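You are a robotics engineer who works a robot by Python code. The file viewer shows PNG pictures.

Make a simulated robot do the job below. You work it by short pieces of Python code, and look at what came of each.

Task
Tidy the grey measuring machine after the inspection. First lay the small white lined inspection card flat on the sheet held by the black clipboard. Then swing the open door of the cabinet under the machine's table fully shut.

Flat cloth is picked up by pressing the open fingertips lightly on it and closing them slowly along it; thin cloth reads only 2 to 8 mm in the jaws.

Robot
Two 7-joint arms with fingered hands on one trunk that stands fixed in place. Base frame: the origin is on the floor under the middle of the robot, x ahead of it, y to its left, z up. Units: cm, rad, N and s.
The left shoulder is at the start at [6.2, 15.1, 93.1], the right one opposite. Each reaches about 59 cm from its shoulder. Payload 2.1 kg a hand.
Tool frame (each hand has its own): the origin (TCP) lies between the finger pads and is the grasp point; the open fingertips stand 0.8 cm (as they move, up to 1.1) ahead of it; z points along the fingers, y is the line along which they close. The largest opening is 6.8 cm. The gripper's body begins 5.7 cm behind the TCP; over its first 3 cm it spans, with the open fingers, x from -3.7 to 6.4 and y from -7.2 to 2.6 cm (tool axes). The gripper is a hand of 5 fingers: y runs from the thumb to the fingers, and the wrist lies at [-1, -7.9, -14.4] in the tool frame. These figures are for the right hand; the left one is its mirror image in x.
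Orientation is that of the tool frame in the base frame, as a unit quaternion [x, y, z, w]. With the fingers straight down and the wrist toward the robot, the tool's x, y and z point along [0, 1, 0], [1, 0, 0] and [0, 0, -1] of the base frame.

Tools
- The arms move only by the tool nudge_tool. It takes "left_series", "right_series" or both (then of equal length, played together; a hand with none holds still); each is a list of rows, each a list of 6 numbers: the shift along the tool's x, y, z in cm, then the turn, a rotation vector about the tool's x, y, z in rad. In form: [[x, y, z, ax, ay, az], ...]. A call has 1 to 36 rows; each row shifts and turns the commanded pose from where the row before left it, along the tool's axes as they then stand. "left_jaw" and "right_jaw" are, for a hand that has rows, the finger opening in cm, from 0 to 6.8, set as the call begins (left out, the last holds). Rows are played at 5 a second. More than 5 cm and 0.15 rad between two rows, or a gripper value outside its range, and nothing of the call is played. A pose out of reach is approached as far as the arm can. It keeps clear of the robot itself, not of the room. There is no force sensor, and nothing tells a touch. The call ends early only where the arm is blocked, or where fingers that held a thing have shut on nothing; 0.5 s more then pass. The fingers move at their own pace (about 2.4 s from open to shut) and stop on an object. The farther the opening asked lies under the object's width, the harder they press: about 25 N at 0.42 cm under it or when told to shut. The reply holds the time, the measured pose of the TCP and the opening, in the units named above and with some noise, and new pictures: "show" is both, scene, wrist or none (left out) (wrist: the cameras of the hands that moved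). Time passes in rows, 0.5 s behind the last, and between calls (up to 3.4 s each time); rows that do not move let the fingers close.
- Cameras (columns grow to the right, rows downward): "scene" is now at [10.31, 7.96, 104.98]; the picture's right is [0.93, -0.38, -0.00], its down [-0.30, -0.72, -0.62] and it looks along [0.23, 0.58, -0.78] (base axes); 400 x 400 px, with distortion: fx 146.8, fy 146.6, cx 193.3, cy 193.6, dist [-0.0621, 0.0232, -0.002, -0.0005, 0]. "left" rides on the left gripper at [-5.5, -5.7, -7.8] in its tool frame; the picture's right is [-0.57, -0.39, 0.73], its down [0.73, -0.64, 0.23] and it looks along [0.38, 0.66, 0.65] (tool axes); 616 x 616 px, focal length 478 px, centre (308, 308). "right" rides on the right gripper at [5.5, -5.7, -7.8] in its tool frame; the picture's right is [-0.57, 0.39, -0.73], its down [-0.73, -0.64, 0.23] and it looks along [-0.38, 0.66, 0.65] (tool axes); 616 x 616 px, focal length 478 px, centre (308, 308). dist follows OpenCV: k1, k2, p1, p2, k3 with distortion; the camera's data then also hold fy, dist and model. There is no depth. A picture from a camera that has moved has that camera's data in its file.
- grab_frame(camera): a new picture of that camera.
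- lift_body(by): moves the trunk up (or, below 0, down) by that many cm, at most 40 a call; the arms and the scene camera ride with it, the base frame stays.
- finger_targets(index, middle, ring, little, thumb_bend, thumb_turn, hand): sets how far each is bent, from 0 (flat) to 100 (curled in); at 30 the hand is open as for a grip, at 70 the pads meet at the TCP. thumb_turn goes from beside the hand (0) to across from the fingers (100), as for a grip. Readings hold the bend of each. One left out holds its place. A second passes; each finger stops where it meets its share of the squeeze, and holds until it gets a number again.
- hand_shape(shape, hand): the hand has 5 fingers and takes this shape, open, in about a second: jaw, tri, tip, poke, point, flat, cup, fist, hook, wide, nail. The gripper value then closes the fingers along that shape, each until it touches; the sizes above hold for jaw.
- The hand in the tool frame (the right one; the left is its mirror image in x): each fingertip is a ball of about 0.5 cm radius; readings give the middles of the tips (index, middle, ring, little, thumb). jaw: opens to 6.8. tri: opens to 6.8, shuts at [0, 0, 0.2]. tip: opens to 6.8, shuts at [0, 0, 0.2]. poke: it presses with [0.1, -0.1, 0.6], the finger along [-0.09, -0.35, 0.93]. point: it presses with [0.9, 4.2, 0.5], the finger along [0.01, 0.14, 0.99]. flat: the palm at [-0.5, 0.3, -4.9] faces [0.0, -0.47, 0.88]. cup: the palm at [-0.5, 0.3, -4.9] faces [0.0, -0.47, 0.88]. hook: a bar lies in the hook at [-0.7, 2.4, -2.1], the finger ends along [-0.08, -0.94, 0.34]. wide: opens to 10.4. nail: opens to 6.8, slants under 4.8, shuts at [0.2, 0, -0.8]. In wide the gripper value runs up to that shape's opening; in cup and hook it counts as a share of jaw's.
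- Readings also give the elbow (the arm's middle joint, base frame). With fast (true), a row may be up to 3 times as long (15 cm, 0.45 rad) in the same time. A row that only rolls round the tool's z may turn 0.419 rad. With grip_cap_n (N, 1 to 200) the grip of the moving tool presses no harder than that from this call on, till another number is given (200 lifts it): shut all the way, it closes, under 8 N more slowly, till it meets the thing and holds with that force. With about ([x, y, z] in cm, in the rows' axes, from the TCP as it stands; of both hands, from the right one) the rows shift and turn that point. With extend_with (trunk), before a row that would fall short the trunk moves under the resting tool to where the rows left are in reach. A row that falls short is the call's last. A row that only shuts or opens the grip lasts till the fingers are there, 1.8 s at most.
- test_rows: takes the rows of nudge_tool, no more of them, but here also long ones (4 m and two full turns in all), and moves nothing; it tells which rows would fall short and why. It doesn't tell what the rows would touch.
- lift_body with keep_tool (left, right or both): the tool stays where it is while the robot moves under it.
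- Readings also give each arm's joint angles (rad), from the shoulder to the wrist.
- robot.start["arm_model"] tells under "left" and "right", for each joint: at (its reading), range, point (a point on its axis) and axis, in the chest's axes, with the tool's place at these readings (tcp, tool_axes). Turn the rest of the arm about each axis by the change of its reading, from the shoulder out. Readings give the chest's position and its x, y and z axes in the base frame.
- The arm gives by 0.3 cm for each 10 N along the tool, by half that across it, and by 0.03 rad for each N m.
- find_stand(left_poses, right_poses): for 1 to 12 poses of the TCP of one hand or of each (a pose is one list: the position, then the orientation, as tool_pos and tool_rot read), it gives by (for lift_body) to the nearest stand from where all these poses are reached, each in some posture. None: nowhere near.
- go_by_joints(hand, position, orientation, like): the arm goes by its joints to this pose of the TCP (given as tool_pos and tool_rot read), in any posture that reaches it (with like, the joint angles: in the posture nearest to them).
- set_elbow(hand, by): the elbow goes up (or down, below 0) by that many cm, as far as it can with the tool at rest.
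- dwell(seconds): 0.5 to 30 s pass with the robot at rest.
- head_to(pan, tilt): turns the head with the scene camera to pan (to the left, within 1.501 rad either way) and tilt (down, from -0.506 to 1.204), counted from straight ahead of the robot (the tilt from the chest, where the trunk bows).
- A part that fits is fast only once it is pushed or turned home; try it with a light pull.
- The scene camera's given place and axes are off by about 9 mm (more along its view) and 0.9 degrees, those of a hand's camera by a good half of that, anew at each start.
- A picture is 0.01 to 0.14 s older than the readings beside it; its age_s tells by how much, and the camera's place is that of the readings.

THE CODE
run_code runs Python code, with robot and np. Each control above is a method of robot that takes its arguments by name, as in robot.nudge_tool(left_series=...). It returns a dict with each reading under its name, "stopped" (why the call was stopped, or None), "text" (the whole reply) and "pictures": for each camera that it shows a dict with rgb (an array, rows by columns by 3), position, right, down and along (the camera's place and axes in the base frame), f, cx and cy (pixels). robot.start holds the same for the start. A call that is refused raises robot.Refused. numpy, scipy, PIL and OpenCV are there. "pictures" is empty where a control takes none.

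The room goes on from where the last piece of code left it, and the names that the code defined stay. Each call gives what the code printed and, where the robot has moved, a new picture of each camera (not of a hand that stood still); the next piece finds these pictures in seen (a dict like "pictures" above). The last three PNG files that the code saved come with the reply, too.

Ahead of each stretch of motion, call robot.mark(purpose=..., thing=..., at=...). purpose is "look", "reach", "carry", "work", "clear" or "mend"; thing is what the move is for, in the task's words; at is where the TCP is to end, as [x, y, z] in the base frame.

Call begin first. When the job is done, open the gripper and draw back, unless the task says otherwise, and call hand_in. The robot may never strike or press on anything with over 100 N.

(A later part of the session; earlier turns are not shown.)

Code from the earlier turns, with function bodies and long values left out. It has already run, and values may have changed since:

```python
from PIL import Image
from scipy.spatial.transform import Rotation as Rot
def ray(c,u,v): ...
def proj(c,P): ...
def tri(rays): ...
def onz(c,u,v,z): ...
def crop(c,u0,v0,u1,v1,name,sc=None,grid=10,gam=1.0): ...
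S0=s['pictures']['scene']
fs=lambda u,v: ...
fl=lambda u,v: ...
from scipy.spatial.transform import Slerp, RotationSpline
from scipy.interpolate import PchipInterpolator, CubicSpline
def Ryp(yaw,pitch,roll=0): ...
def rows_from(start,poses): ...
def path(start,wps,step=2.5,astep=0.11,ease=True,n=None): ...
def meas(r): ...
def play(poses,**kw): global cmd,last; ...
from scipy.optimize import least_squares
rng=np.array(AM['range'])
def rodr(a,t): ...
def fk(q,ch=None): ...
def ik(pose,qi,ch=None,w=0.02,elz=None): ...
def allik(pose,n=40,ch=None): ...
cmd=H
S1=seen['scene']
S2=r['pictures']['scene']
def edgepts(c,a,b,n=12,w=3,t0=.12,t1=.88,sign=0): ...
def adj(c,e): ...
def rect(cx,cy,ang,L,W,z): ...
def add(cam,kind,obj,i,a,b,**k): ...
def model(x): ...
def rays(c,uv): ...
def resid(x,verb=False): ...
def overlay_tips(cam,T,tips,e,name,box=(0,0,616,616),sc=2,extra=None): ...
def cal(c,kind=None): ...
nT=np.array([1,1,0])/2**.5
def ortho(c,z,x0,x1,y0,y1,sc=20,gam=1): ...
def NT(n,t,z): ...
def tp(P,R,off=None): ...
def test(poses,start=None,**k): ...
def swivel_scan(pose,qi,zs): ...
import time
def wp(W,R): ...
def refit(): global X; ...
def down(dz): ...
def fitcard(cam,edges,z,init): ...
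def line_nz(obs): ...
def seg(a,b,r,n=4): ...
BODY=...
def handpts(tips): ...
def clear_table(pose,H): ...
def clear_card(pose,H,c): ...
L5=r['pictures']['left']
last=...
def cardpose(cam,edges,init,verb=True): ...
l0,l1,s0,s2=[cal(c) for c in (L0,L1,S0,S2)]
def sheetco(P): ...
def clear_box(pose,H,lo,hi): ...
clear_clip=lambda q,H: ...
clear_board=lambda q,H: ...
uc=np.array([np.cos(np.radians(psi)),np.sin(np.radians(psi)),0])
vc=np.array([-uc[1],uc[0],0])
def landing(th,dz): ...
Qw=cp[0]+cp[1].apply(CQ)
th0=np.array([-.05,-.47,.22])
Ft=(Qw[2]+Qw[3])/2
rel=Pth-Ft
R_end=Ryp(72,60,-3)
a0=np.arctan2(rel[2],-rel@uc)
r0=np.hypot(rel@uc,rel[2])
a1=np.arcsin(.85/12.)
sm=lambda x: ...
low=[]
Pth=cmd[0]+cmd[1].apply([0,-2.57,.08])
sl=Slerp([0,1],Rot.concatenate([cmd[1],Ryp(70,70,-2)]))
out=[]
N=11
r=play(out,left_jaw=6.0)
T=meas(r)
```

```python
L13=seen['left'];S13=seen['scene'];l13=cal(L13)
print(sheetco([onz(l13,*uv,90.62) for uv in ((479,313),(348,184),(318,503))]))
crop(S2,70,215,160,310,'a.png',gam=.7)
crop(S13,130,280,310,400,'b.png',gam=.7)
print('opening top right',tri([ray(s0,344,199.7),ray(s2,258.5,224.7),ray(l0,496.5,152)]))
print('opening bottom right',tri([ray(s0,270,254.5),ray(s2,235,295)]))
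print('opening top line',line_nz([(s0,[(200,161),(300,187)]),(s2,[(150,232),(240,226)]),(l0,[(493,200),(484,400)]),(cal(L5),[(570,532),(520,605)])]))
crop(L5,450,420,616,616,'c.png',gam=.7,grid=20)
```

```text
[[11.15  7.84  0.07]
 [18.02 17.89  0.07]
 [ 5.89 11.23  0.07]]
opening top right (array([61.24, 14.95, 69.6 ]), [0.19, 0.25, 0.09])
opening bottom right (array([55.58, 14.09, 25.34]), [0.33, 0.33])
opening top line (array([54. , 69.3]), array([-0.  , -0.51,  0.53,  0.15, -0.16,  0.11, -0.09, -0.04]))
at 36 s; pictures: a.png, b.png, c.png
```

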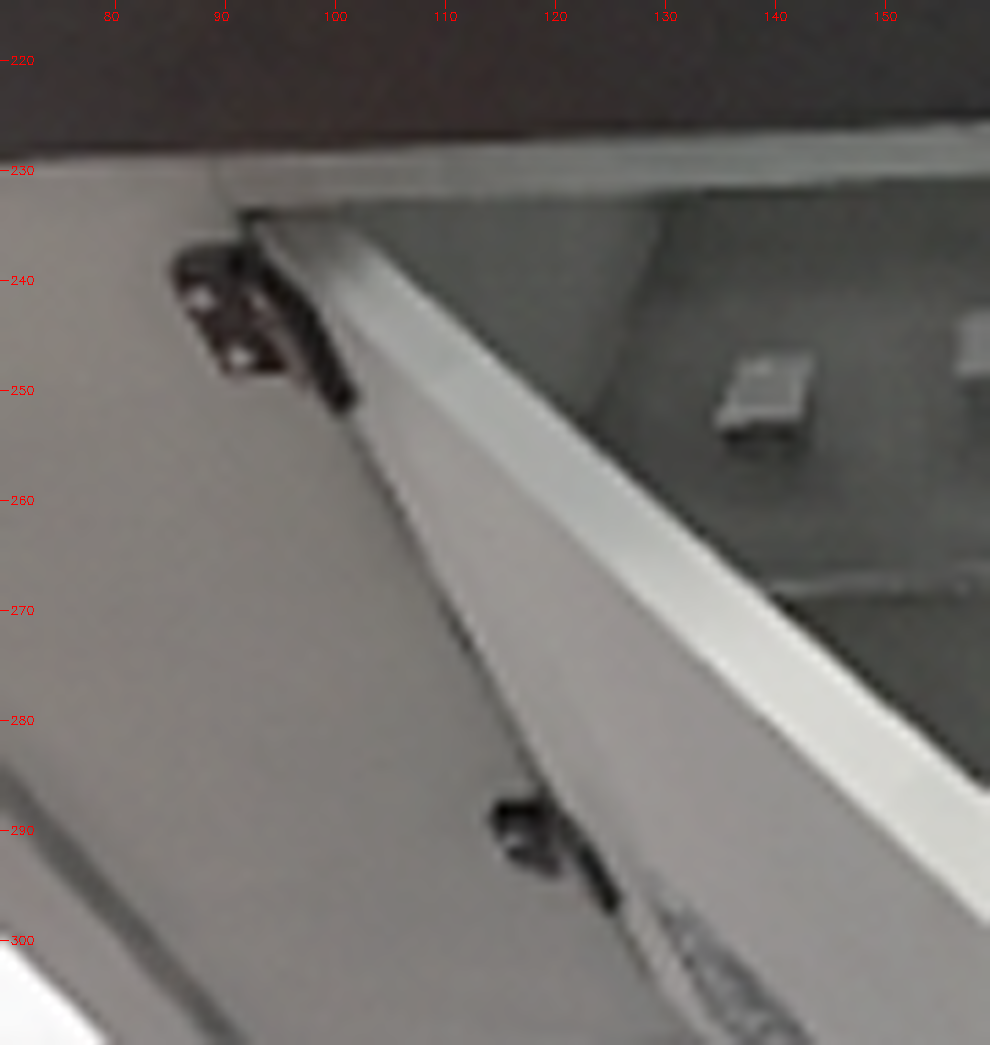

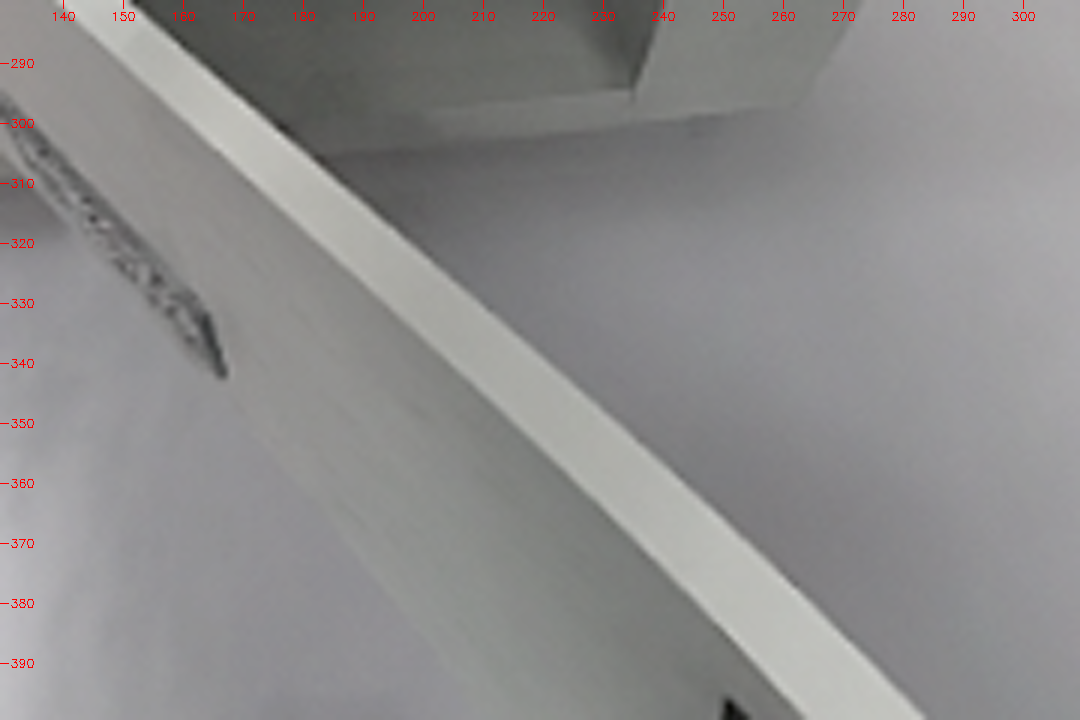

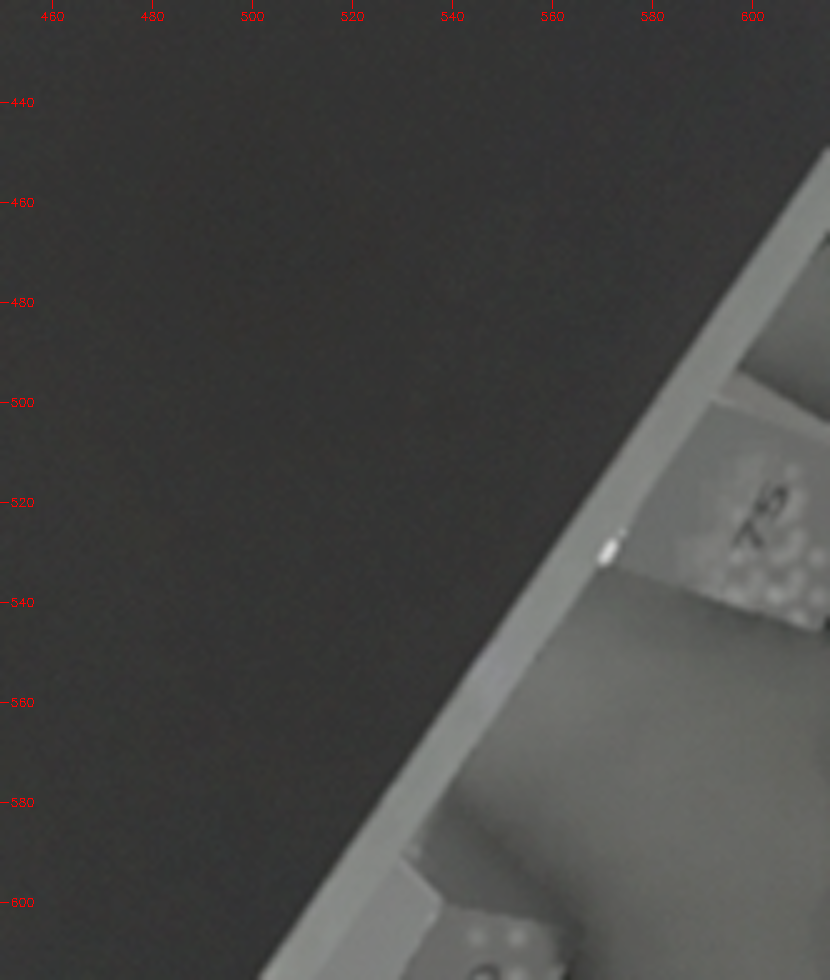

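```python
l5=cal(L5)
print('opening top',line_nz([(s0,edgepts(S0,(215,165.5),(330,196),n=4,w=1.5)),(s2,edgepts(S2,(135,231.7),(250,225.3),n=4,w=1.5)),(l5,[(597,494),(570,533),(531,586)])]))
print('apron bottom',line_nz([(s0,edgepts(S0,(215,160.5),(330,190.5),n=4,w=1.5)),(s2,edgepts(S2,(135,226.7),(250,220.5),n=4,w=1.5)),(l5,[(615,449),(502,614)])]))
for z in (68.5,69.3,70):
    print(z,'hinge',onz(s2,92,234.5,z),onz(s0,170.5,154.5,z))
    print(' outer',[onz(s2,*uv,z)[:2] for uv in ((120,261),(159,298),(200,335.5),(263,399))],onz(s0,299.3,349,z)[:2],'L0',onz(l0,570.5,614.5,z)[:2],onz(l0,614.5,577,z)[:2])
    print(' inner',[onz(s2,*uv,z)[:2] for uv in ((159,286.5),(200,321.5),(283,399))],onz(s0,306,342.5,z)[:2],'L0',onz(l0,542,614.5,z)[:2],onz(l0,614.5,547,z)[:2])
o,d=ray(s2,251,396);print('handle',[o+d*(x-o[0])/d[0] for x in (22,24,25.3)])
```

```text
opening top (array([54.17, 69.1 ]), array([-0.04, -0.04, -0.04, -0.08,  0.05,  0.08,  0.05,  0.06, -0.01,  0.01, -0.05]))
apron bottom (array([52.83, 72.55]), array([ 0.  , -0.03, -0.05, -0.09,  0.15,  0.04,  0.01,  0.01, -0.07,  0.02]))
68.5 hinge [18.95 57.38 68.5 ] [19.59 56.98 68.5 ]
 outer [array([20.66, 40.04]), array([22.05, 23.77]), array([23.09, 12.25]), array([24.05,  0.67])] [24.77 -3.31] L0 [20.51 42.95] [21.08 37.49]
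 inner [array([23.71, 25.86]), array([24.84, 13.64]), array([26.12, -1.58])] [26.47 -3.17] L0 [21.6  45.35] [22.81 35.77]
69.3 hinge [18.87 56.35 69.3 ] [19.37 55.88 69.3 ]
 outer [array([20.54, 39.37]), array([21.91, 23.43]), array([22.93, 12.15]), array([23.87,  0.81])] [24.44 -3.05] L0 [20.49 42.6 ] [21.05 37.22]
 inner [array([23.54, 25.48]), array([24.64, 13.51]), array([25.9 , -1.39])] [26.1  -2.91] L0 [21.56 44.95] [22.75 35.53]
70 hinge [18.8  55.44 70.  ] [19.18 54.91 70.  ]
 outer [array([20.45, 38.78]), array([21.78, 23.14]), array([22.78, 12.06]), array([23.71,  0.94])] [24.15 -2.81] L0 [20.47 42.29] [21.02 36.98]
 inner [array([23.39, 25.14]), array([24.47, 13.4 ]), array([25.7 , -1.23])] [25.77 -2.68] L0 [21.53 44.61] [22.7  35.31]
handle [array([22.  ,  2.84, 73.74]), array([24.  ,  1.46, 63.79]), array([25.3 ,  0.56, 57.32])]
at 36 s; pictures: none, as the robot has not moved
```

```python
HG=np.array([19.5,57.0,0]);tipF=np.array([0.05,3.8,.27])
def doorpt(deg,r,z,off=.5):
    a=np.radians(deg);e=np.array([np.cos(a),np.sin(a),0]);m=np.array([-e[1],e[0],0]);return HG+e*r-m*off+[0,0,z]
def clear_door(pose,H,deg):
    a=np.radians(deg);e=np.array([np.cos(a),np.sin(a),0]);m=np.array([-e[1],e[0],0])
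    P=pose[0]+pose[1].apply(H[:,:3])-HG;P=np.c_[P@e,P@m,P[:,2]]
    return (np.linalg.norm(np.maximum(np.maximum(np.array([0,0,10])-P,P-[61,1.8,69]),0),axis=1)-H[:,3]).min()
rr,zz=30,61
def pushpose(deg):
    f=np.clip((deg+88)/43,0,1.0);return tp(doorpt(deg,rr,zz),Ryp(-5+45*f,92-45*f),tipF)
w1=(cmd[0]+[-.3,-1,2.5],cmd[1])
w2=(np.array([31,45,97.]),Ryp(55,70))
w3=(np.array([26,35,91.]),Ryp(30,68))
w4=(np.array([19.5,30,78.]),Ryp(8,75))
w5=tp(doorpt(-85.2,29.5,69.5,3.2),Ryp(-3,87),tipF)
w6=tp(doorpt(-85.2,rr,zz+.5,2.5),Ryp(-5,92),tipF)
app=path(cmd,[w1,w2,w3,w4,w5,w6],step=2.8,astep=.12)
psh=[pushpose(d) for d in np.linspace(-87,-45,16)]
tips=np.array(last['left_fingertips']);tips[:2,1]=3.85;tips[4,1]=-3.9;Hh=handpts(tips)
def show(ps):
    qq=np.array(last['left_joint angles'])
    for q in ps:
        qq,e=ik(q,qq);F=fk(qq)[2];print(q[0],'tab %.1f clip %.1f door %.1f'%(clear_table(q,Hh),clear_clip(q,Hh),clear_door(q,Hh,-85.2)),qq,'el',F[3].round(),'wr',F[5].round(),round(e,2))
show(app+psh)
print(len(app),test(app+psh[::2]+psh[-1:]))
```

```text
[35.84 54.53 93.72] tab 1.5 clip 3.3 door 26.0 [ 1.46  1.01 -0.14  1.01 -0.01 -1.48  0.49] el [18. 33. 92.] wr [ 31.  43. 105.] 0.0
[35.55 53.65 95.26] tab 3.0 clip 3.1 door 27.2 [ 1.5   1.01 -0.15  1.06 -0.01 -1.54  0.46] el [18. 33. 93.] wr [ 31.  42. 106.] 0.0
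[34.63 51.68 96.08] tab 3.8 clip 3.2 door 27.4 [ 1.39  1.05 -0.07  1.26  0.09 -1.66  0.42] el [17. 34. 92.] wr [ 29.  41. 107.] 0.0
[33.21 49.07 96.65] tab 4.4 clip 4.9 door 27.2 [ 1.26  1.09  0.05  1.49  0.18 -1.79  0.4 ] el [16. 34. 91.] wr [ 27.  39. 107.] 0.0
[31.71 46.35 96.96] tab 4.7 clip 5.7 door 26.9 [ 1.14  1.09  0.19  1.69  0.26 -1.92  0.37] el [15. 35. 90.] wr [ 24.  36. 108.] 0.0
[30.48 43.94 96.9 ] tab 5.3 clip 5.8 door 26.4 [ 0.99  1.15  0.29  1.86  0.43 -1.99  0.43] el [14. 35. 89.] wr [ 22.  35. 108.] 0.0
[29.38 41.49 96.11] tab 6.2 clip 6.2 door 25.3 [ 0.72  1.22  0.5   2.03  0.63 -1.99  0.54] el [11. 36. 89.] wr [ 20.  33. 107.] 0.0
[28.31 39.07 94.72] tab 5.1 clip 6.8 door 23.7 [ 0.46  1.19  0.74  2.19  0.76 -1.99  0.59] el [10. 36. 88.] wr [ 18.  31. 105.] 0.0
[27.25 36.9  93.01] tab 4.2 clip 7.9 door 21.9 [ 0.31  1.11  0.9   2.34  0.84 -1.99  0.59] el [ 9. 36. 86.] wr [ 16.  30. 103.] 0.0
[26.17 35.2  91.25] tab 4.6 clip 9.6 door 20.1 [ 0.24  1.    1.01  2.46  0.91 -1.99  0.52] el [ 8. 35. 83.] wr [ 15.  30. 102.] 0.0
[25.04 33.98 89.43] tab 5.7 clip 11.1 door 18.3 [ 0.2   0.91  1.09  2.49  0.98 -1.99  0.45] el [ 7. 34. 82.] wr [ 14.  30. 100.] 0.7
[23.89 32.97 87.24] tab 7.3 clip 12.7 door 16.2 [ 0.17  0.8   1.16  2.49  1.05 -1.99  0.32] el [ 7. 32. 80.] wr [13. 31. 99.] 1.7
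[22.74 32.09 84.81] tab 8.8 clip 14.6 door 14.0 [ 0.15  0.66  1.23  2.49  1.1  -1.99  0.15] el [ 6. 30. 77.] wr [12. 32. 97.] 2.44
[21.56 31.3  82.27] tab 10.2 clip 16.8 door 11.9 [ 0.13  0.49  1.3   2.49  1.13 -1.99 -0.04] el [ 6. 28. 75.] wr [11. 33. 94.] 2.83
[20.37 30.55 79.74] tab 11.7 clip 19.2 door 10.2 [ 0.12  0.33  1.37  2.49  1.15 -1.99 -0.25] el [ 5. 24. 73.] wr [ 9. 33. 91.] 2.85
[19.13 29.77 77.35] tab 13.2 clip 21.7 door 8.4 [ 0.09  0.18  1.42  2.49  1.17 -1.99 -0.42] el [ 4. 22. 72.] wr [ 8. 33. 89.] 2.64
[17.54 28.91 75.05] tab 15.0 clip 24.1 door 5.9 [ 0.03  0.07  1.45  2.49  1.17 -1.99 -0.57] el [ 3. 19. 72.] wr [ 7. 32. 87.] 2.5
[15.97 28.1  72.74] tab 16.8 clip 26.2 door 3.9 [-0.48  0.06  1.26  2.49  1.3  -1.5  -0.54] el [-7. 19. 76.] wr [ 6. 31. 85.] 2.14
[15.04 27.57 70.34] tab 18.0 clip 27.8 door 2.7 [-0.99  0.24  1.    2.49  1.3  -0.94 -0.45] el [-13.  22.  84.] wr [ 6. 30. 83.] 1.42
[14.99 27.36 67.77] tab 18.2 clip 28.9 door 2.5 [-1.13  0.38  0.83  2.49  1.09 -0.74 -0.28] el [-13.  25.  87.] wr [ 7. 29. 82.] 0.36
[15.14 27.23 65.04] tab 18.2 clip 30.1 door 2.4 [-1.04  0.38  0.71  2.43  0.97 -0.76 -0.27] el [-12.  25.  85.] wr [ 7. 29. 79.] 0.0
[15.49 27.18 62.92] tab 18.1 clip 30.5 door 2.1 [-0.97  0.4   0.62  2.35  0.9  -0.76 -0.28] el [-11.  25.  83.] wr [ 8. 29. 77.] 0.0
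[15.74 27.18 61.9 ] tab 18.1 clip 30.7 door 1.8 [-0.93  0.41  0.58  2.31  0.88 -0.76 -0.28] el [-11.  25.  83.] wr [ 8. 29. 77.] 0.0
[16.78 27.23 61.33] tab 17.6 clip 30.4 door 0.8 [-0.87  0.41  0.55  2.28  0.84 -0.76 -0.26] el [-10.  25.  82.] wr [ 9. 29. 76.] 0.0
[18.23 27.12 61.14] tab 17.0 clip 30.2 door -0.6 [-0.8   0.36  0.53  2.26  0.78 -0.75 -0.23] el [-9. 24. 80.] wr [10. 28. 75.] 0.0
[19.69 27.09 60.94] tab 16.4 clip 29.9 door -0.6 [-0.72  0.32  0.51  2.24  0.72 -0.74 -0.2 ] el [-9. 23. 79.] wr [11. 28. 75.] 0.0
[21.16 27.12 60.75] tab 15.7 clip 29.6 door -0.6 [-0.65  0.27  0.49  2.21  0.66 -0.72 -0.18] el [-8. 22. 78.] wr [11. 27. 74.] 0.0
[22.63 27.23 60.56] tab 15.1 clip 29.4 door -1.5 [-0.58  0.21  0.47  2.18  0.59 -0.7  -0.17] el [-7. 21. 76.] wr [12. 27. 73.] 0.0
[24.11 27.42 60.36] tab 14.4 clip 29.2 door -1.6 [-0.51  0.16  0.46  2.14  0.53 -0.67 -0.16] el [-6. 20. 75.] wr [13. 26. 72.] 0.0
[25.59 27.68 60.17] tab 13.7 clip 28.9 door -1.6 [-0.44  0.11  0.46  2.1   0.47 -0.63 -0.16] el [-5. 19. 74.] wr [14. 26. 72.] 0.0
[27.06 28.02 59.98] tab 13.0 clip 28.6 door -1.6 [-0.37  0.06  0.46  2.05  0.41 -0.58 -0.15] el [-3. 17. 73.] wr [15. 25. 71.] 0.0
[28.53 28.43 59.8 ] tab 12.3 clip 28.3 door -2.3 [-0.29  0.01  0.47  1.99  0.35 -0.53 -0.16] el [-2. 16. 73.] wr [16. 25. 70.] 0.0
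[29.98 28.93 59.61] tab 11.7 clip 28.0 door -3.5 [-0.22 -0.04  0.48  1.93  0.29 -0.46 -0.16] el [-1. 15. 72.] wr [17. 25. 69.] 0.0
[31.41 29.5  59.43] tab 11.0 clip 27.7 door -3.8 [-0.14 -0.08  0.5   1.85  0.24 -0.39 -0.17] el [ 1. 15. 72.] wr [19. 24. 68.] 0.0
[32.81 30.14 59.26] tab 10.4 clip 27.5 door -3.8 [-0.06 -0.12  0.53  1.77  0.19 -0.31 -0.18] el [ 3. 14. 71.] wr [20. 24. 67.] 0.0
[34.19 30.87 59.09] tab 9.8 clip 27.3 door -3.8 [ 0.03 -0.15  0.57  1.67  0.15 -0.22 -0.19] el [ 5. 13. 71.] wr [21. 24. 67.] 0.0
[35.54 31.67 58.92] tab 9.3 clip 27.2 door -3.8 [ 0.12 -0.17  0.62  1.57  0.11 -0.12 -0.21] el [ 7. 13. 71.] wr [23. 24. 66.] 0.0
[36.85 32.54 58.76] tab 8.9 clip 27.0 door -3.8 [ 0.21 -0.18  0.68  1.44  0.08 -0.01 -0.24] el [ 9. 13. 71.] wr [24. 24. 65.] 0.0
[38.12 33.49 58.61] tab 8.5 clip 27.0 door -2.3 [ 0.31 -0.17  0.74  1.3   0.06  0.11 -0.27] el [11. 13. 72.] wr [26. 24. 64.] 0.0
23 left hand would fall short: row 11, 12, 13, 14, 15, 16, 17, 18, 19 (row 11: joint 4, 6 at its end (1 is at the shoulder); short by 1.2 cm and 0.035 rad; another posture of the arm reaches the last pose; with extend_with the robot looks for a place from which the rows are in reach)
at 36 s; pictures: scene
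```

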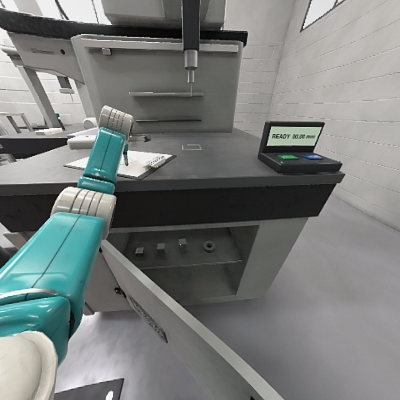

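```python
crop(S1,0,110,110,360,'a.png',sc=4,gam=.7)
def pushpose2(deg,r,z,yaw,pit,gap=0):
    R=Ryp(yaw,pit);a=np.radians(deg);m=np.array([-np.sin(a),np.cos(a),0])
    back=np.array([[-.45,3.8,.22],[.65,3.85,.27],[-.5,3.9,-1.0],[.7,3.9,-1.0],[-.5,3.4,-2.6],[.7,3.4,-2.6],[-1,1.9,-5.5],[3,1.9,-5.8]])
    ex=(R.apply(back-tipF)@m).max()
    return tp(doorpt(deg,r,z,.48+ex+gap),R,tipF)
for r_,z_,yaw,pit in ((28,62,-10,110),(28,62,-30,100),(26,62,-10,105),(30,62,-40,90),(25,63,-20,100)):
    P=pushpose2(-85.2,r_,z_,yaw,pit,2.)
    for ez in (82,88):
        q,e=ik(P,np.array([-.3,.9,.3,2.2,.5,-1.2,0.]),elz=ez);F=fk(q)[2];print(r_,z_,yaw,pit,P[0],q,round(e,2),F[3],F[5])
```

```text
28 62 -10 110 [14.91 29.36 63.55] [-0.8   0.58  0.69  2.31  0.93 -1.25 -0.21] 0.0 [-7.46 28.37 82.  ] [12.59 30.77 79.79]
28 62 -10 110 [14.91 29.36 63.55] [-1.12  0.87  0.7   2.31  0.95 -0.93  0.06] 0.0 [-5.88 32.81 87.99] [12.59 30.77 79.79]
28 62 -30 100 [15.14 30.61 62.93] [-0.81  0.54  0.76  2.15  1.25 -1.14 -0.84] 0.0 [-7.96 27.84 82.  ] [11.03 34.12 78.47]
28 62 -30 100 [15.14 30.61 62.93] [-1.13  0.81  0.73  2.15  1.36 -0.76 -0.71] 0.0 [-6.84 32.12 87.93] [11.03 34.12 78.47]
26 62 -10 105 [15.07 31.41 63.24] [-0.81  0.54  0.76  2.21  1.04 -1.15 -0.38] 0.0 [-8.04 27.76 82.  ] [11.37 33.07 79.2 ]
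26 62 -10 105 [15.07 31.41 63.24] [-1.13  0.81  0.74  2.21  1.07 -0.81 -0.15] 0.0 [-6.95 32.03 87.92] [11.37 33.07 79.2 ]
30 62 -40 90 [15.87 29.24 62.27] [-0.81  0.55  0.72  2.04  1.5  -1.06 -1.18] 0.0 [-7.84 27.97 81.99] [10.43 35.09 76.66]
30 62 -40 90 [15.87 29.24 62.27] [-1.13  0.85  0.66  2.04  1.75 -0.65 -1.21] 0.0 [-6.27 32.54 87.95] [10.43 35.09 76.66]
25 63 -20 100 [15.07 33.05 63.93] [-0.8   0.53  0.86  2.11  1.26 -1.15 -0.73] 0.0 [-8.06 27.74 82.  ] [10.42 35.79 79.47]
25 63 -20 100 [15.07 33.05 63.93] [-1.13  0.76  0.82  2.11  1.38 -0.79 -0.62] 0.0 [-7.57 31.54 87.91] [10.42 35.79 79.47]
at 36 s; pictures: a.png
```

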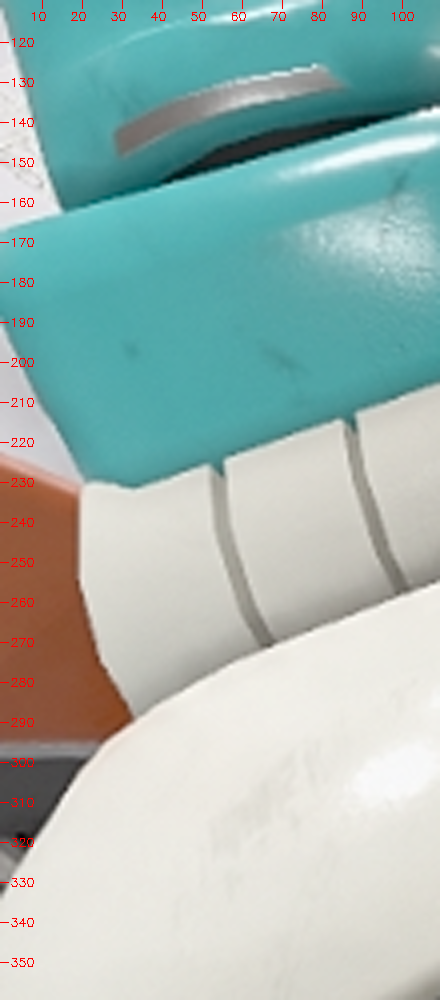

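```python
def pp(deg,gap=0):
    f=np.clip((deg+85.2)/40.2,0,1);return pushpose2(deg,28+4*f,62.5,-18+56*f,100-50*f,gap)
w1=(cmd[0]+[-.2,-.8,2.5],cmd[1])
w2=wp((26,37,105),Ryp(45,58))
w3=wp((21,35,98),Ryp(8,58))
w4=wp((15,36,91.5),Ryp(-15,78))
w5=wp((10,36,88),Ryp(-20,99))
w6=pp(-85.2,2.0)
app=path(cmd,[w1,w2,w3,w4,w5,w6],step=2.8,astep=.135)
psh=[pp(d) for d in np.linspace(-85.2,-45,9)]
show(app+psh)
print(len(app),test(app+psh))
```

```text
[35.81 54.57 93.76] tab 1.5 clip 3.4 door 26.0 [ 1.47  1.01 -0.14  1.01 -0.01 -1.48  0.48] el [18. 33. 92.] wr [ 31.  43. 105.] 0.0
[35.72 53.85 95.28] tab 3.0 clip 3.2 door 27.3 [ 1.51  1.01 -0.15  1.04 -0.01 -1.52  0.45] el [18. 33. 93.] wr [ 31.  42. 106.] 0.0
[35.95 52.28 96.06] tab 3.6 clip 2.6 door 27.7 [ 1.37  1.05 -0.06  1.24  0.1  -1.55  0.41] el [17. 34. 91.] wr [ 29.  41. 106.] 0.0
[36.37 50.21 96.61] tab 3.9 clip 2.2 door 28.0 [ 1.23  1.06  0.04  1.42  0.2  -1.56  0.39] el [16. 34. 90.] wr [ 28.  39. 106.] 0.0
[36.74 47.96 96.91] tab 4.1 clip 2.6 door 28.1 [ 1.1   1.06  0.14  1.57  0.29 -1.56  0.36] el [16. 34. 89.] wr [ 27.  38. 105.] 0.0
[36.83 45.81 96.93] tab 4.0 clip 3.0 door 27.8 [ 0.99  1.04  0.26  1.7   0.37 -1.56  0.31] el [15. 34. 88.] wr [ 26.  37. 105.] 0.0
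[36.71 43.45 96.17] tab 3.2 clip 3.6 door 26.9 [ 0.89  1.    0.37  1.81  0.48 -1.59  0.25] el [15. 34. 86.] wr [ 24.  36. 104.] 0.0
[36.45 40.95 94.72] tab 1.7 clip 3.6 door 25.3 [ 0.79  0.93  0.49  1.93  0.57 -1.61  0.18] el [15. 33. 84.] wr [ 23.  35. 103.] 0.0
[36.08 38.61 92.89] tab 1.3 clip 2.9 door 23.3 [ 0.69  0.84  0.6   2.03  0.66 -1.62  0.1 ] el [14. 32. 82.] wr [ 22.  35. 101.] 0.0
[35.62 36.74 90.98] tab 2.0 clip 4.1 door 21.3 [ 0.6   0.76  0.69  2.09  0.77 -1.61  0.01] el [14. 31. 80.] wr [21. 35. 99.] 0.0
[35.03 35.57 89.24] tab 0.2 clip 4.9 door 19.5 [ 0.54  0.71  0.75  2.11  0.87 -1.62 -0.08] el [13. 31. 79.] wr [21. 35. 98.] 0.0
[33.82 34.58 87.35] tab -0.2 clip 6.1 door 17.4 [ 0.48  0.68  0.8   2.14  0.94 -1.67 -0.13] el [12. 30. 79.] wr [20. 35. 97.] 0.0
[32.05 33.7  85.31] tab 1.8 clip 7.7 door 15.0 [ 0.4   0.64  0.87  2.18  1.01 -1.73 -0.19] el [11. 30. 78.] wr [19. 35. 95.] 0.0
[29.93 32.98 83.22] tab 3.9 clip 9.8 door 12.5 [ 0.31  0.59  0.95  2.22  1.09 -1.8  -0.26] el [10. 29. 77.] wr [18. 35. 94.] 0.0
[27.66 32.48 81.2 ] tab 6.0 clip 12.1 door 10.4 [ 0.23  0.55  1.02  2.25  1.17 -1.86 -0.34] el [ 8. 28. 76.] wr [16. 35. 93.] 0.0
[25.46 32.26 79.35] tab 7.6 clip 14.0 door 8.8 [ 0.16  0.51  1.09  2.25  1.23 -1.91 -0.42] el [ 7. 28. 75.] wr [15. 36. 92.] 0.0
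[23.03 32.34 77.78] tab 9.1 clip 16.1 door 7.8 [ 0.08  0.48  1.15  2.27  1.25 -1.97 -0.48] el [ 5. 27. 75.] wr [14. 36. 91.] 0.0
[20.   32.6  76.43] tab 10.8 clip 18.6 door 6.8 [-0.06  0.46  1.23  2.29  1.3  -1.99 -0.54] el [ 2. 27. 75.] wr [12. 36. 90.] 0.0
[17.14 32.9  75.09] tab 12.4 clip 21.1 door 5.2 [-0.19  0.43  1.3   2.3   1.33 -1.99 -0.61] el [-0. 26. 75.] wr [10. 36. 90.] 0.0
[15.23 33.12 73.58] tab 13.4 clip 22.9 door 4.1 [-0.27  0.39  1.3   2.3   1.3  -1.99 -0.68] el [-2. 26. 76.] wr [10. 36. 89.] 0.0
[14.87 33.1  71.71] tab 13.5 clip 23.6 door 2.9 [-0.3   0.36  1.24  2.29  1.22 -1.95 -0.73] el [-2. 25. 75.] wr [10. 36. 87.] 0.0
[14.9  32.5  69.39] tab 13.9 clip 24.5 door 2.4 [-0.31  0.28  1.17  2.28  1.13 -1.88 -0.79] el [-3. 23. 75.] wr [10. 35. 85.] 0.0
[15.01 31.42 66.7 ] tab 14.6 clip 25.7 door 2.4 [-0.33  0.18  1.09  2.27  1.03 -1.79 -0.86] el [-3. 21. 74.] wr [10. 34. 82.] 0.0
[15.18 30.43 64.5 ] tab 15.2 clip 26.7 door 2.3 [-0.34  0.11  1.02  2.25  0.95 -1.71 -0.9 ] el [-4. 20. 74.] wr [10. 33. 80.] 0.0
[15.3  29.94 63.43] tab 15.6 clip 27.1 door 2.2 [-0.34  0.08  0.98  2.24  0.91 -1.67 -0.92] el [-4. 19. 74.] wr [11. 33. 79.] 0.0
[17.29 30.11 63.43] tab 14.1 clip 25.3 door 0.2 [-0.27  0.13  0.93  2.2   0.86 -1.68 -0.88] el [-2. 20. 73.] wr [13. 33. 79.] 0.0
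[19.78 29.44 63.02] tab 13.3 clip 25.5 door -0.8 [-0.21  0.05  0.91  2.2   0.82 -1.58 -0.83] el [-1. 18. 73.] wr [13. 32. 78.] 0.0
[22.42 29.   62.6 ] tab 12.4 clip 25.5 door -1.6 [-0.14 -0.04  0.89  2.18  0.75 -1.45 -0.79] el [ 0. 16. 72.] wr [14. 31. 77.] 0.0
[25.08 28.77 62.19] tab 11.5 clip 25.5 door -1.6 [-0.07 -0.13  0.88  2.15  0.68 -1.29 -0.78] el [ 2. 14. 72.] wr [15. 29. 75.] 0.0
[27.84 28.8  61.78] tab 10.6 clip 25.5 door -2.1 [ 0.   -0.22  0.86  2.09  0.61 -1.11 -0.78] el [ 4. 12. 72.] wr [16. 28. 74.] 0.0
[30.68 29.13 61.37] tab 9.6 clip 25.6 door -3.8 [ 0.09 -0.29  0.85  2.    0.55 -0.9  -0.8 ] el [ 5. 11. 72.] wr [18. 26. 72.] 0.0
[33.56 29.76 60.98] tab 8.6 clip 25.5 door -3.8 [ 0.18 -0.33  0.85  1.87  0.52 -0.66 -0.83] el [ 7. 10. 72.] wr [21. 25. 70.] 0.0
[36.46 30.72 60.61] tab 7.6 clip 25.5 door -3.8 [ 0.27 -0.33  0.84  1.69  0.52 -0.39 -0.86] el [10. 10. 72.] wr [23. 24. 68.] 0.0
[39.31 32.02 60.26] tab 6.9 clip 25.5 door -1.3 [ 0.36 -0.26  0.79  1.44  0.54 -0.07 -0.86] el [11. 11. 72.] wr [27. 23. 66.] 0.0
25 every row is in reach
at 36 s; pictures: scene
```

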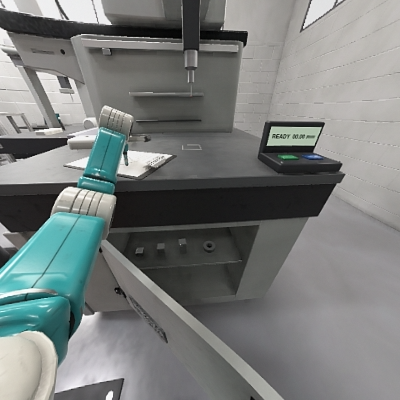

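```python
qq=np.array(last['left_joint angles']);Q0=[]
for q in app[1:]:
    qq,e=ik(q,qq);Q0.append(qq)
Q0=np.array(Q0);qa=Q0[0];N=22
idx=np.linspace(0,len(Q0)-1,7).round().astype(int)
def traj(x):
    return CubicSpline(np.linspace(0,1,7),np.vstack([qa,x.reshape(6,7)]))(np.linspace(0,1,N+1))
def cost(x):
    Q=traj(x);o=[];Ps=[];Rs=[]
    for k,q in enumerate(Q):
        p,R,F,_=fk(q);P=(p,Rot.from_matrix(R));Ps.append(p);Rs.append(R)
        need=min(4.2,2.9+.5*k)
        o+=[3*max(0,need-clear_table(P,Hh)),3*max(0,need-.5-clear_clip(P,Hh)),3*max(0,min(3.5,2.1+.2*(N-k))-clear_door(P,Hh,-85.2)),.3*max(0,25-F[3][1])]
        o+=list(30*np.maximum(0,np.maximum(rng[:,0]+.15-q,q-rng[:,1]+.15)))
    Ps=np.array(Ps);Rs=np.array(Rs)
    return np.r_[o,10*(Ps[-1]-w6[0]),200*(P[1]*w6[1].inv()).as_rotvec(),3*np.diff(Q,axis=0).ravel(),10*np.diff(Q,2,axis=0).ravel(),.25*np.diff(Ps,axis=0).ravel(),.6*np.diff(Ps,2,axis=0).ravel(),4*np.diff(Rs,axis=0).ravel()]
t0=time.time();so=least_squares(cost,Q0[idx[1:]].ravel(),max_nfev=25);print(time.time()-t0,so.cost)
Q=traj(so.x)
app2=app[:2]+[(fk(q)[0],Rot.from_matrix(fk(q)[1])) for q in Q[1:-1]]
app2+=[(.3*app2[-1][0]+.7*w6[0],Slerp([0,1],Rot.concatenate([app2[-1][1],w6[1]]))(.7)),w6]
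for q,P in zip(Q,app2[1:]):
    F=fk(q)[2];print(P[0],'tab %.1f clip %.1f door %.1f'%(clear_table(P,Hh),clear_clip(P,Hh),clear_door(P,Hh,-85.2)),q,'el',F[3].round(),'wr',F[5].round())
rw=np.array(rows_from(cmd,app2));print(np.linalg.norm(rw[:,:3],axis=1),np.linalg.norm(rw[:,3:],axis=1))
print(test(app2+psh))
```

```text
7.345667123794556 13.088928143223168
[35.72 53.85 95.28] tab 3.0 clip 3.2 door 27.3 [ 1.51  1.01 -0.15  1.04 -0.01 -1.52  0.45] el [18. 33. 93.] wr [ 31.  42. 106.]
[35.15 52.57 95.86] tab 3.5 clip 3.1 door 27.3 [ 1.39  1.04 -0.04  1.21  0.09 -1.58  0.38] el [17. 34. 92.] wr [ 29.  42. 106.]
[34.45 51.12 96.33] tab 3.9 clip 3.6 door 27.2 [ 1.28  1.07  0.07  1.37  0.18 -1.64  0.31] el [16. 34. 91.] wr [ 27.  41. 107.]
[33.68 49.54 96.65] tab 4.2 clip 4.6 door 27.0 [ 1.16  1.09  0.18  1.51  0.28 -1.69  0.25] el [15. 35. 90.] wr [ 25.  40. 107.]
[32.87 47.87 96.79] tab 4.3 clip 5.8 door 26.7 [ 1.04  1.1   0.3   1.64  0.38 -1.73  0.2 ] el [15. 35. 89.] wr [ 24.  39. 107.]
[32.02 46.17 96.75] tab 4.2 clip 5.3 door 26.3 [ 0.92  1.11  0.42  1.76  0.47 -1.77  0.16] el [14. 35. 88.] wr [ 22.  38. 107.]
[31.15 44.48 96.52] tab 4.2 clip 5.2 door 25.8 [ 0.81  1.11  0.54  1.88  0.57 -1.81  0.12] el [13. 35. 87.] wr [ 20.  37. 106.]
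[30.24 42.83 96.11] tab 4.7 clip 5.5 door 25.1 [ 0.69  1.09  0.66  1.98  0.67 -1.83  0.08] el [12. 35. 87.] wr [ 19.  36. 106.]
[29.29 41.23 95.55] tab 5.5 clip 6.0 door 24.3 [ 0.58  1.07  0.79  2.08  0.77 -1.85  0.05] el [11. 35. 86.] wr [ 17.  35. 105.]
[28.3  39.77 94.75] tab 5.3 clip 6.8 door 23.4 [ 0.47  1.04  0.91  2.17  0.86 -1.85  0.02] el [10. 35. 85.] wr [ 16.  34. 104.]
[27.28 38.55 93.61] tab 4.7 clip 7.7 door 22.3 [ 0.36  1.01  1.02  2.25  0.96 -1.86 -0.01] el [ 9. 35. 84.] wr [ 15.  34. 103.]
[26.24 37.65 92.08] tab 4.2 clip 8.5 door 20.9 [ 0.25  0.96  1.12  2.31  1.04 -1.86 -0.05] el [ 8. 34. 83.] wr [ 14.  33. 102.]
[25.14 37.12 90.14] tab 4.2 clip 9.7 door 19.1 [ 0.15  0.9   1.2   2.34  1.11 -1.86 -0.1 ] el [ 6. 34. 81.] wr [ 13.  33. 101.]
[23.94 36.84 87.88] tab 5.1 clip 10.9 door 17.1 [ 0.05  0.84  1.27  2.36  1.17 -1.86 -0.16] el [ 5. 33. 80.] wr [12. 34. 99.]
[22.62 36.65 85.4 ] tab 6.2 clip 12.6 door 15.1 [-0.05  0.77  1.31  2.36  1.21 -1.86 -0.23] el [ 3. 32. 79.] wr [12. 34. 98.]
[21.15 36.4  82.8 ] tab 7.5 clip 14.9 door 13.2 [-0.14  0.7   1.34  2.36  1.24 -1.86 -0.3 ] el [ 2. 31. 79.] wr [12. 35. 96.]
[19.59 36.   80.16] tab 8.9 clip 17.3 door 10.3 [-0.23  0.63  1.34  2.37  1.25 -1.85 -0.37] el [-0. 30. 78.] wr [11. 35. 94.]
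[18.03 35.45 77.53] tab 10.5 clip 19.1 door 7.4 [-0.31  0.55  1.32  2.36  1.25 -1.84 -0.44] el [-2. 29. 78.] wr [11. 35. 92.]
[16.62 34.74 74.91] tab 11.8 clip 21.0 door 4.7 [-0.39  0.48  1.28  2.36  1.23 -1.81 -0.51] el [-3. 27. 77.] wr [11. 35. 90.]
[15.49 33.87 72.25] tab 12.8 clip 23.1 door 2.7 [-0.45  0.41  1.21  2.34  1.2  -1.76 -0.58] el [-5. 26. 77.] wr [10. 35. 88.]
[14.8  32.82 69.49] tab 13.8 clip 24.4 door 2.4 [-0.5   0.35  1.12  2.32  1.15 -1.69 -0.64] el [-6. 25. 77.] wr [10. 35. 85.]
[14.68 31.53 66.55] tab 14.7 clip 25.8 door 2.7 [-0.53  0.28  1.01  2.29  1.09 -1.59 -0.71] el [-6. 23. 77.] wr [10. 34. 82.]
[15.11 30.42 64.36] tab 15.3 clip 26.7 door 2.4 [-0.54  0.23  0.87  2.24  1.02 -1.45 -0.77] el [-7. 22. 76.] wr [11. 33. 79.]
[1.14 1.69 1.52 1.68 1.79 1.86 1.9  1.92 1.93 1.94 1.94 1.96 2.06 2.3  2.57 2.81 2.99 3.1  3.11 3.06 3.01 3.04 3.21 2.5  1.07] [0.   0.02 0.11 0.11 0.11 0.11 0.11 0.11 0.1  0.1  0.09 0.08 0.08 0.08 0.08 0.09 0.1  0.1  0.1  0.09 0.07 0.06 0.04 0.03 0.01]
every row is in reach
at 36 s; pictures: scene
```

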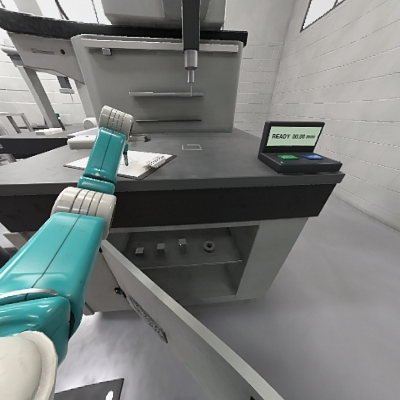

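```python
robot.mark(purpose='clear',thing='inspection card',at=app2[5][0].round(1).tolist())
r=play(app2[:6],show='wrist');L14=r['pictures']['left']
Image.fromarray(ortho(cal(L14),90.6,18,58,40,80,26,gam=1.6)).save('a.png')
if not r['stopped']:
    robot.mark(purpose='reach',thing='open door of the cabinet',at=w6[0].round(1).tolist())
    r=play(app2[6:]);print(r['left_fingertips'])
```

```text
rows 6 stopped None | cmd [32.87 47.87 96.79] meas [32.67 47.98 96.99] err [-0.2   0.11  0.2 ] rot err [ 4.  5. -0.] mrad
 elbow [13.28, 35.52, 89.52] q [0.988, 1.173, 0.309, 1.67, 0.452, -1.735, 0.253] w 5.82 bend [35.0, 35.0, 95.0, 97.0, 37.0, 98.0] chest [4.59, 0.24, 93.38]
rows 19 stopped None | cmd [15.3  29.94 63.43] meas [15.36 29.88 63.38] err [ 0.06 -0.06 -0.05] rot err [1. 0. 2.] mrad
 elbow [-6.96, 21.54, 76.21] q [-0.552, 0.215, 0.883, 2.255, 1.019, -1.45, -0.777] w 5.82 bend [35.0, 35.0, 95.0, 97.0, 37.0, 98.0] chest [4.55, 0.07, 93.42]
[[-0.57, 3.5, 0.29], [0.59, 3.44, 0.26], [1.64, -0.35, -3.68], [2.44, -0.59, -4.07], [-0.06, -3.64, 0.19]]
at 43 s; pictures: scene, left, a.png
```

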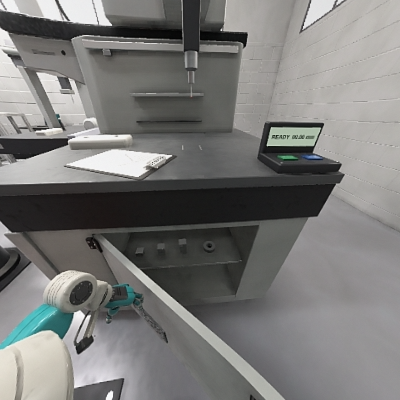

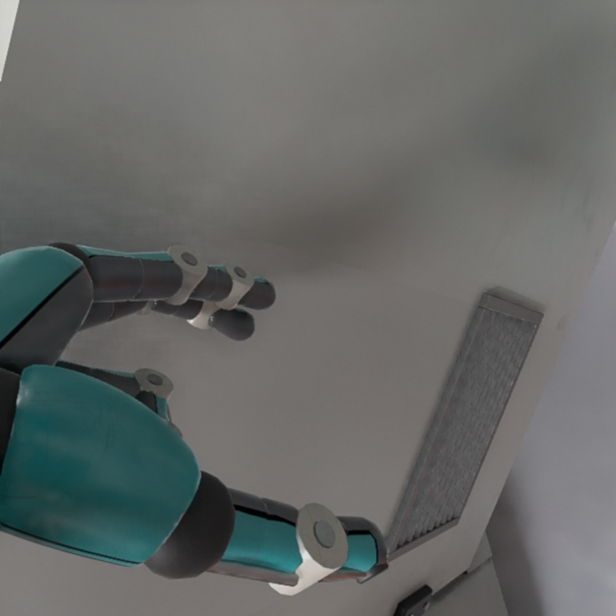

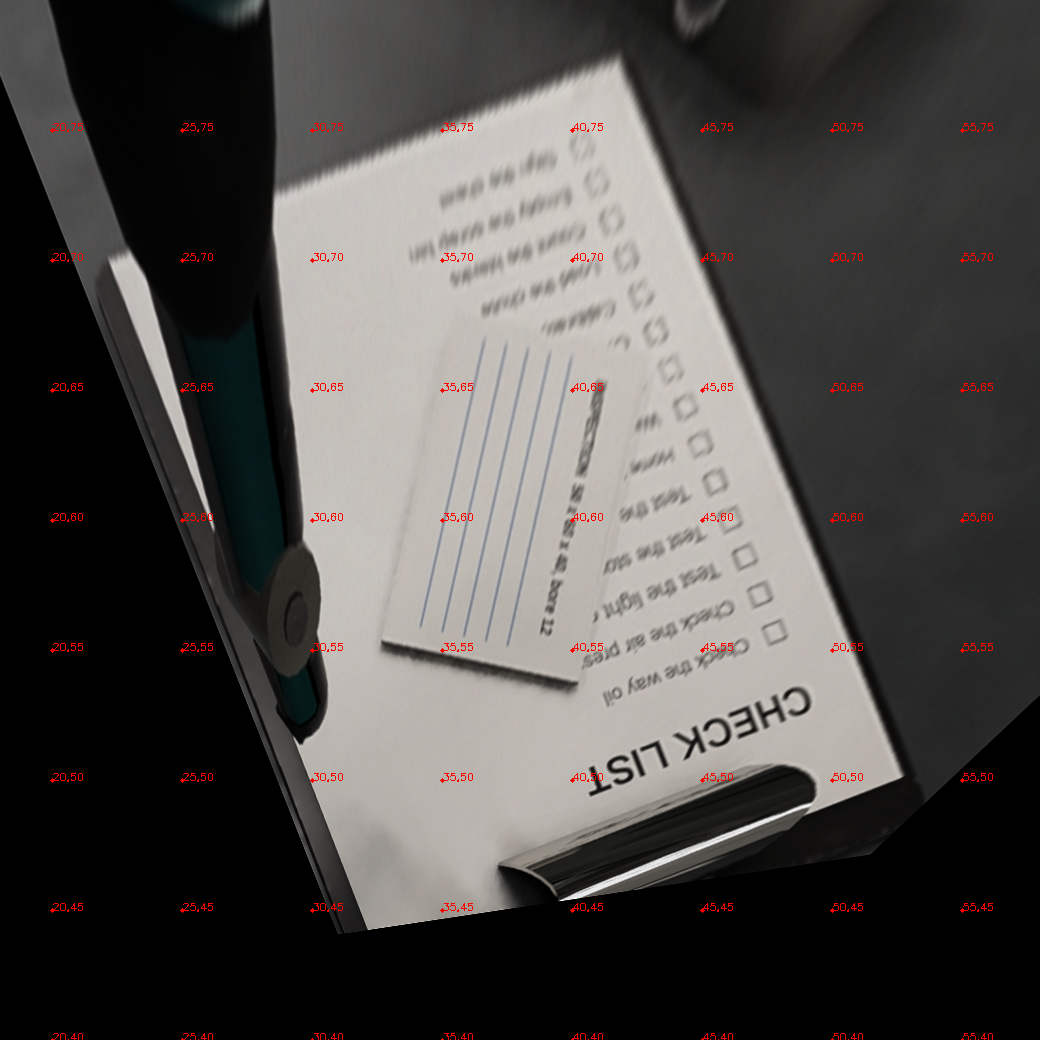

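```python
L15=seen['left']
degs=np.r_[np.linspace(-85.2,-50.5,18),-49.2,-48.5]
ps=[pp(-85.2,1.4),pp(-85.2,.6)]+[pp(d,-.3) for d in degs]
print(test(ps))
robot.mark(purpose='work',thing='open door of the cabinet',at=pp(-45,-.3)[0].round(1).tolist())
r=play(ps);print(r['left_fingertips']);T=meas(r);P=T[0]+T[1].apply(r['left_fingertips']);print(P,P@nT)
```

```text
every row is in reach
rows 22 stopped None | cmd [37.55 31.28 60.5 ] meas [37.64 31.36 60.63] err [0.09 0.08 0.13] rot err [ 4. -2. -2.] mrad
 elbow [7.42, 13.26, 71.26] q [0.148, -0.148, 0.574, 1.635, -0.105, -0.246, 0.002] w 5.86 bend [35.0, 35.0, 95.0, 97.0, 36.0, 98.0] chest [4.55, 0.11, 93.49]
[[-0.57, 3.5, 0.29], [0.59, 3.44, 0.26], [1.64, -0.35, -3.68], [2.44, -0.59, -4.07], [-0.06, -3.64, 0.19]]
[[40.47 32.52 62.44]
 [39.79 33.45 62.44]
 [34.7  31.4  63.41]
 [33.91 31.84 63.59]
 [35.29 29.77 58.34]] [51.61 51.79 46.74 46.5  46.  ]
at 48 s; pictures: scene, left
```

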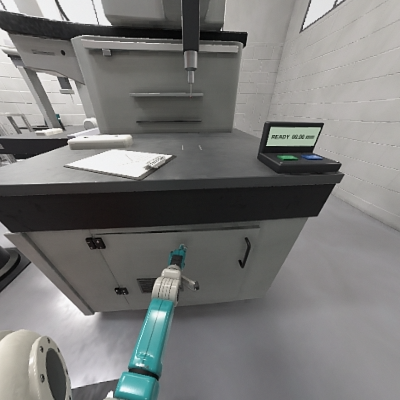

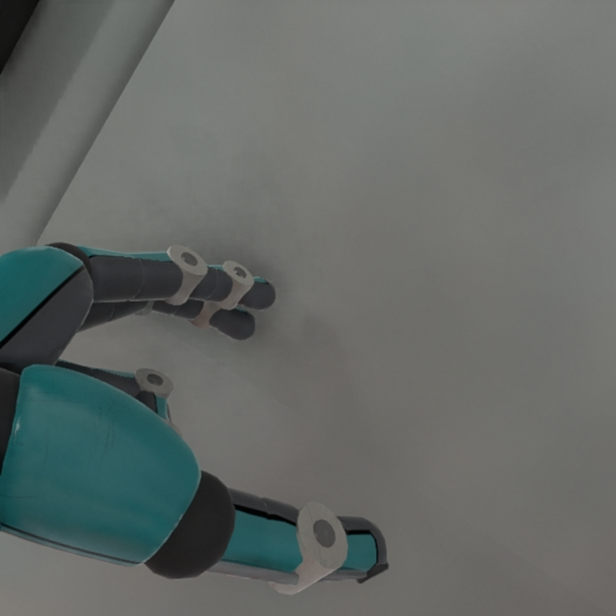

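```python
S16=seen['scene'];L16=seen['left'];l16=cal(L16)
crop(S16,75,210,285,320,'a.png',gam=.7)
crop(L16,0,0,260,300,'b.png',gam=.6,grid=20)
def onn(c,u,v,n):
    o,d=ray(c,u,v);return o+d*(n-o@nT)/(d@nT)
for uv in ((174,1),(38,240)):
    P=onz(l16,*uv,68.8);print('door top',P,P@nT,np.degrees(np.arctan2(P[1]-57,P[0]-19.5)))
for uv in ((36,1),(1,72)):
    P=onz(l16,*uv,72.55);print('apron',P@nT)
```

```text
door top [44.69 29.6  68.8 ] 52.528850151903676 -47.40974589206848
door top [39.27 35.24 68.8 ] 52.68802963815615 -47.740616754929974
apron 53.76944230638501
apron 53.85282781642074
at 48 s; pictures: a.png, b.png
```

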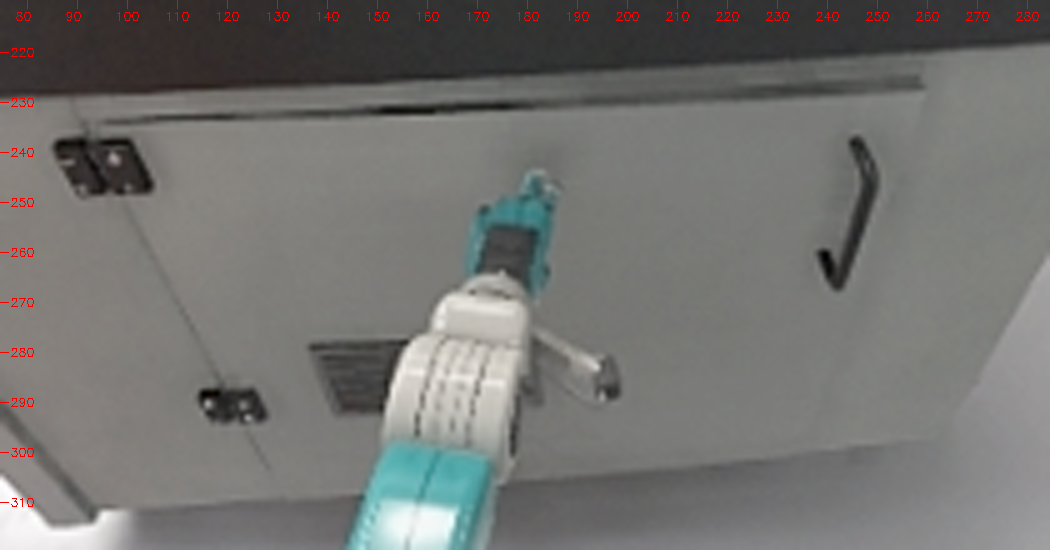

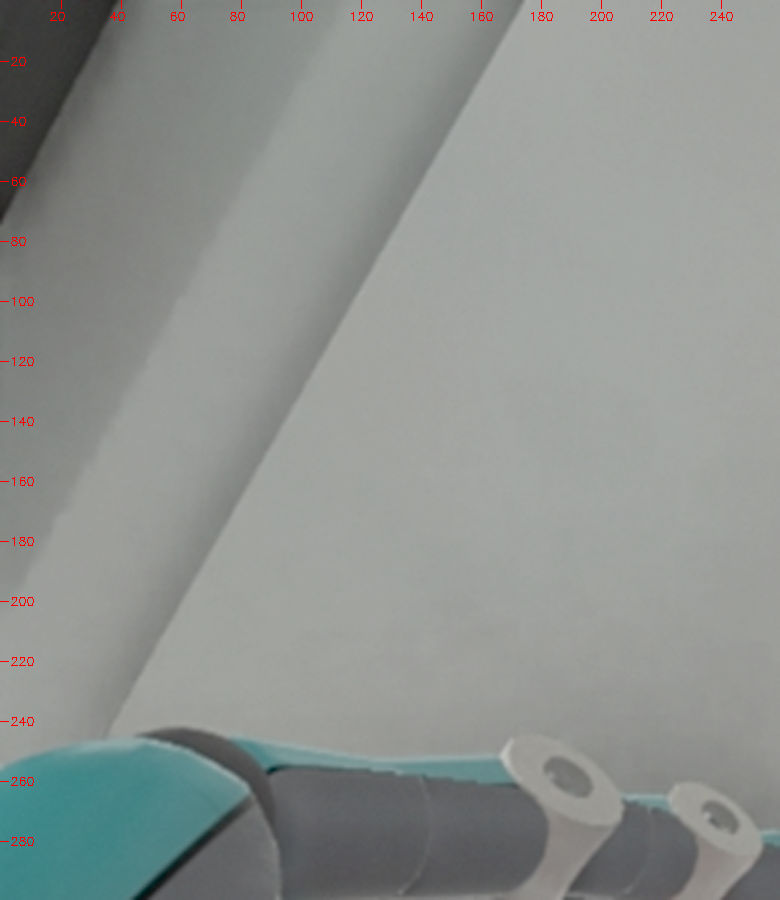

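```python
P0=cmd[0].copy();Rp=cmd[1]
r=play([(P0+nT*d,Rp) for d in (.4,.85,1.25,1.6,1.8,1.95)]);print(r['left_fingertips']);T=meas(r);P=T[0]+T[1].apply(r['left_fingertips']);print(P@nT)
```

```text
rows 6 stopped None | cmd [38.93 32.65 60.5 ] meas [38.95 32.51 60.63] err [ 0.02 -0.14  0.13] rot err [ 4. -2. -3.] mrad
 elbow [8.51, 15.36, 71.12] q [0.183, -0.047, 0.522, 1.552, -0.262, -0.255, 0.232] w 5.7 bend [35.0, 38.0, 95.0, 97.0, 36.0, 98.0] chest [4.5, 0.01, 93.37]
[[-0.62, 3.36, 0.27], [0.61, 3.2, 0.29], [1.64, -0.35, -3.68], [2.44, -0.59, -4.07], [-0.06, -3.64, 0.19]]
[53.22 53.36 48.49 48.24 47.74]
at 49 s; pictures: scene, left
```

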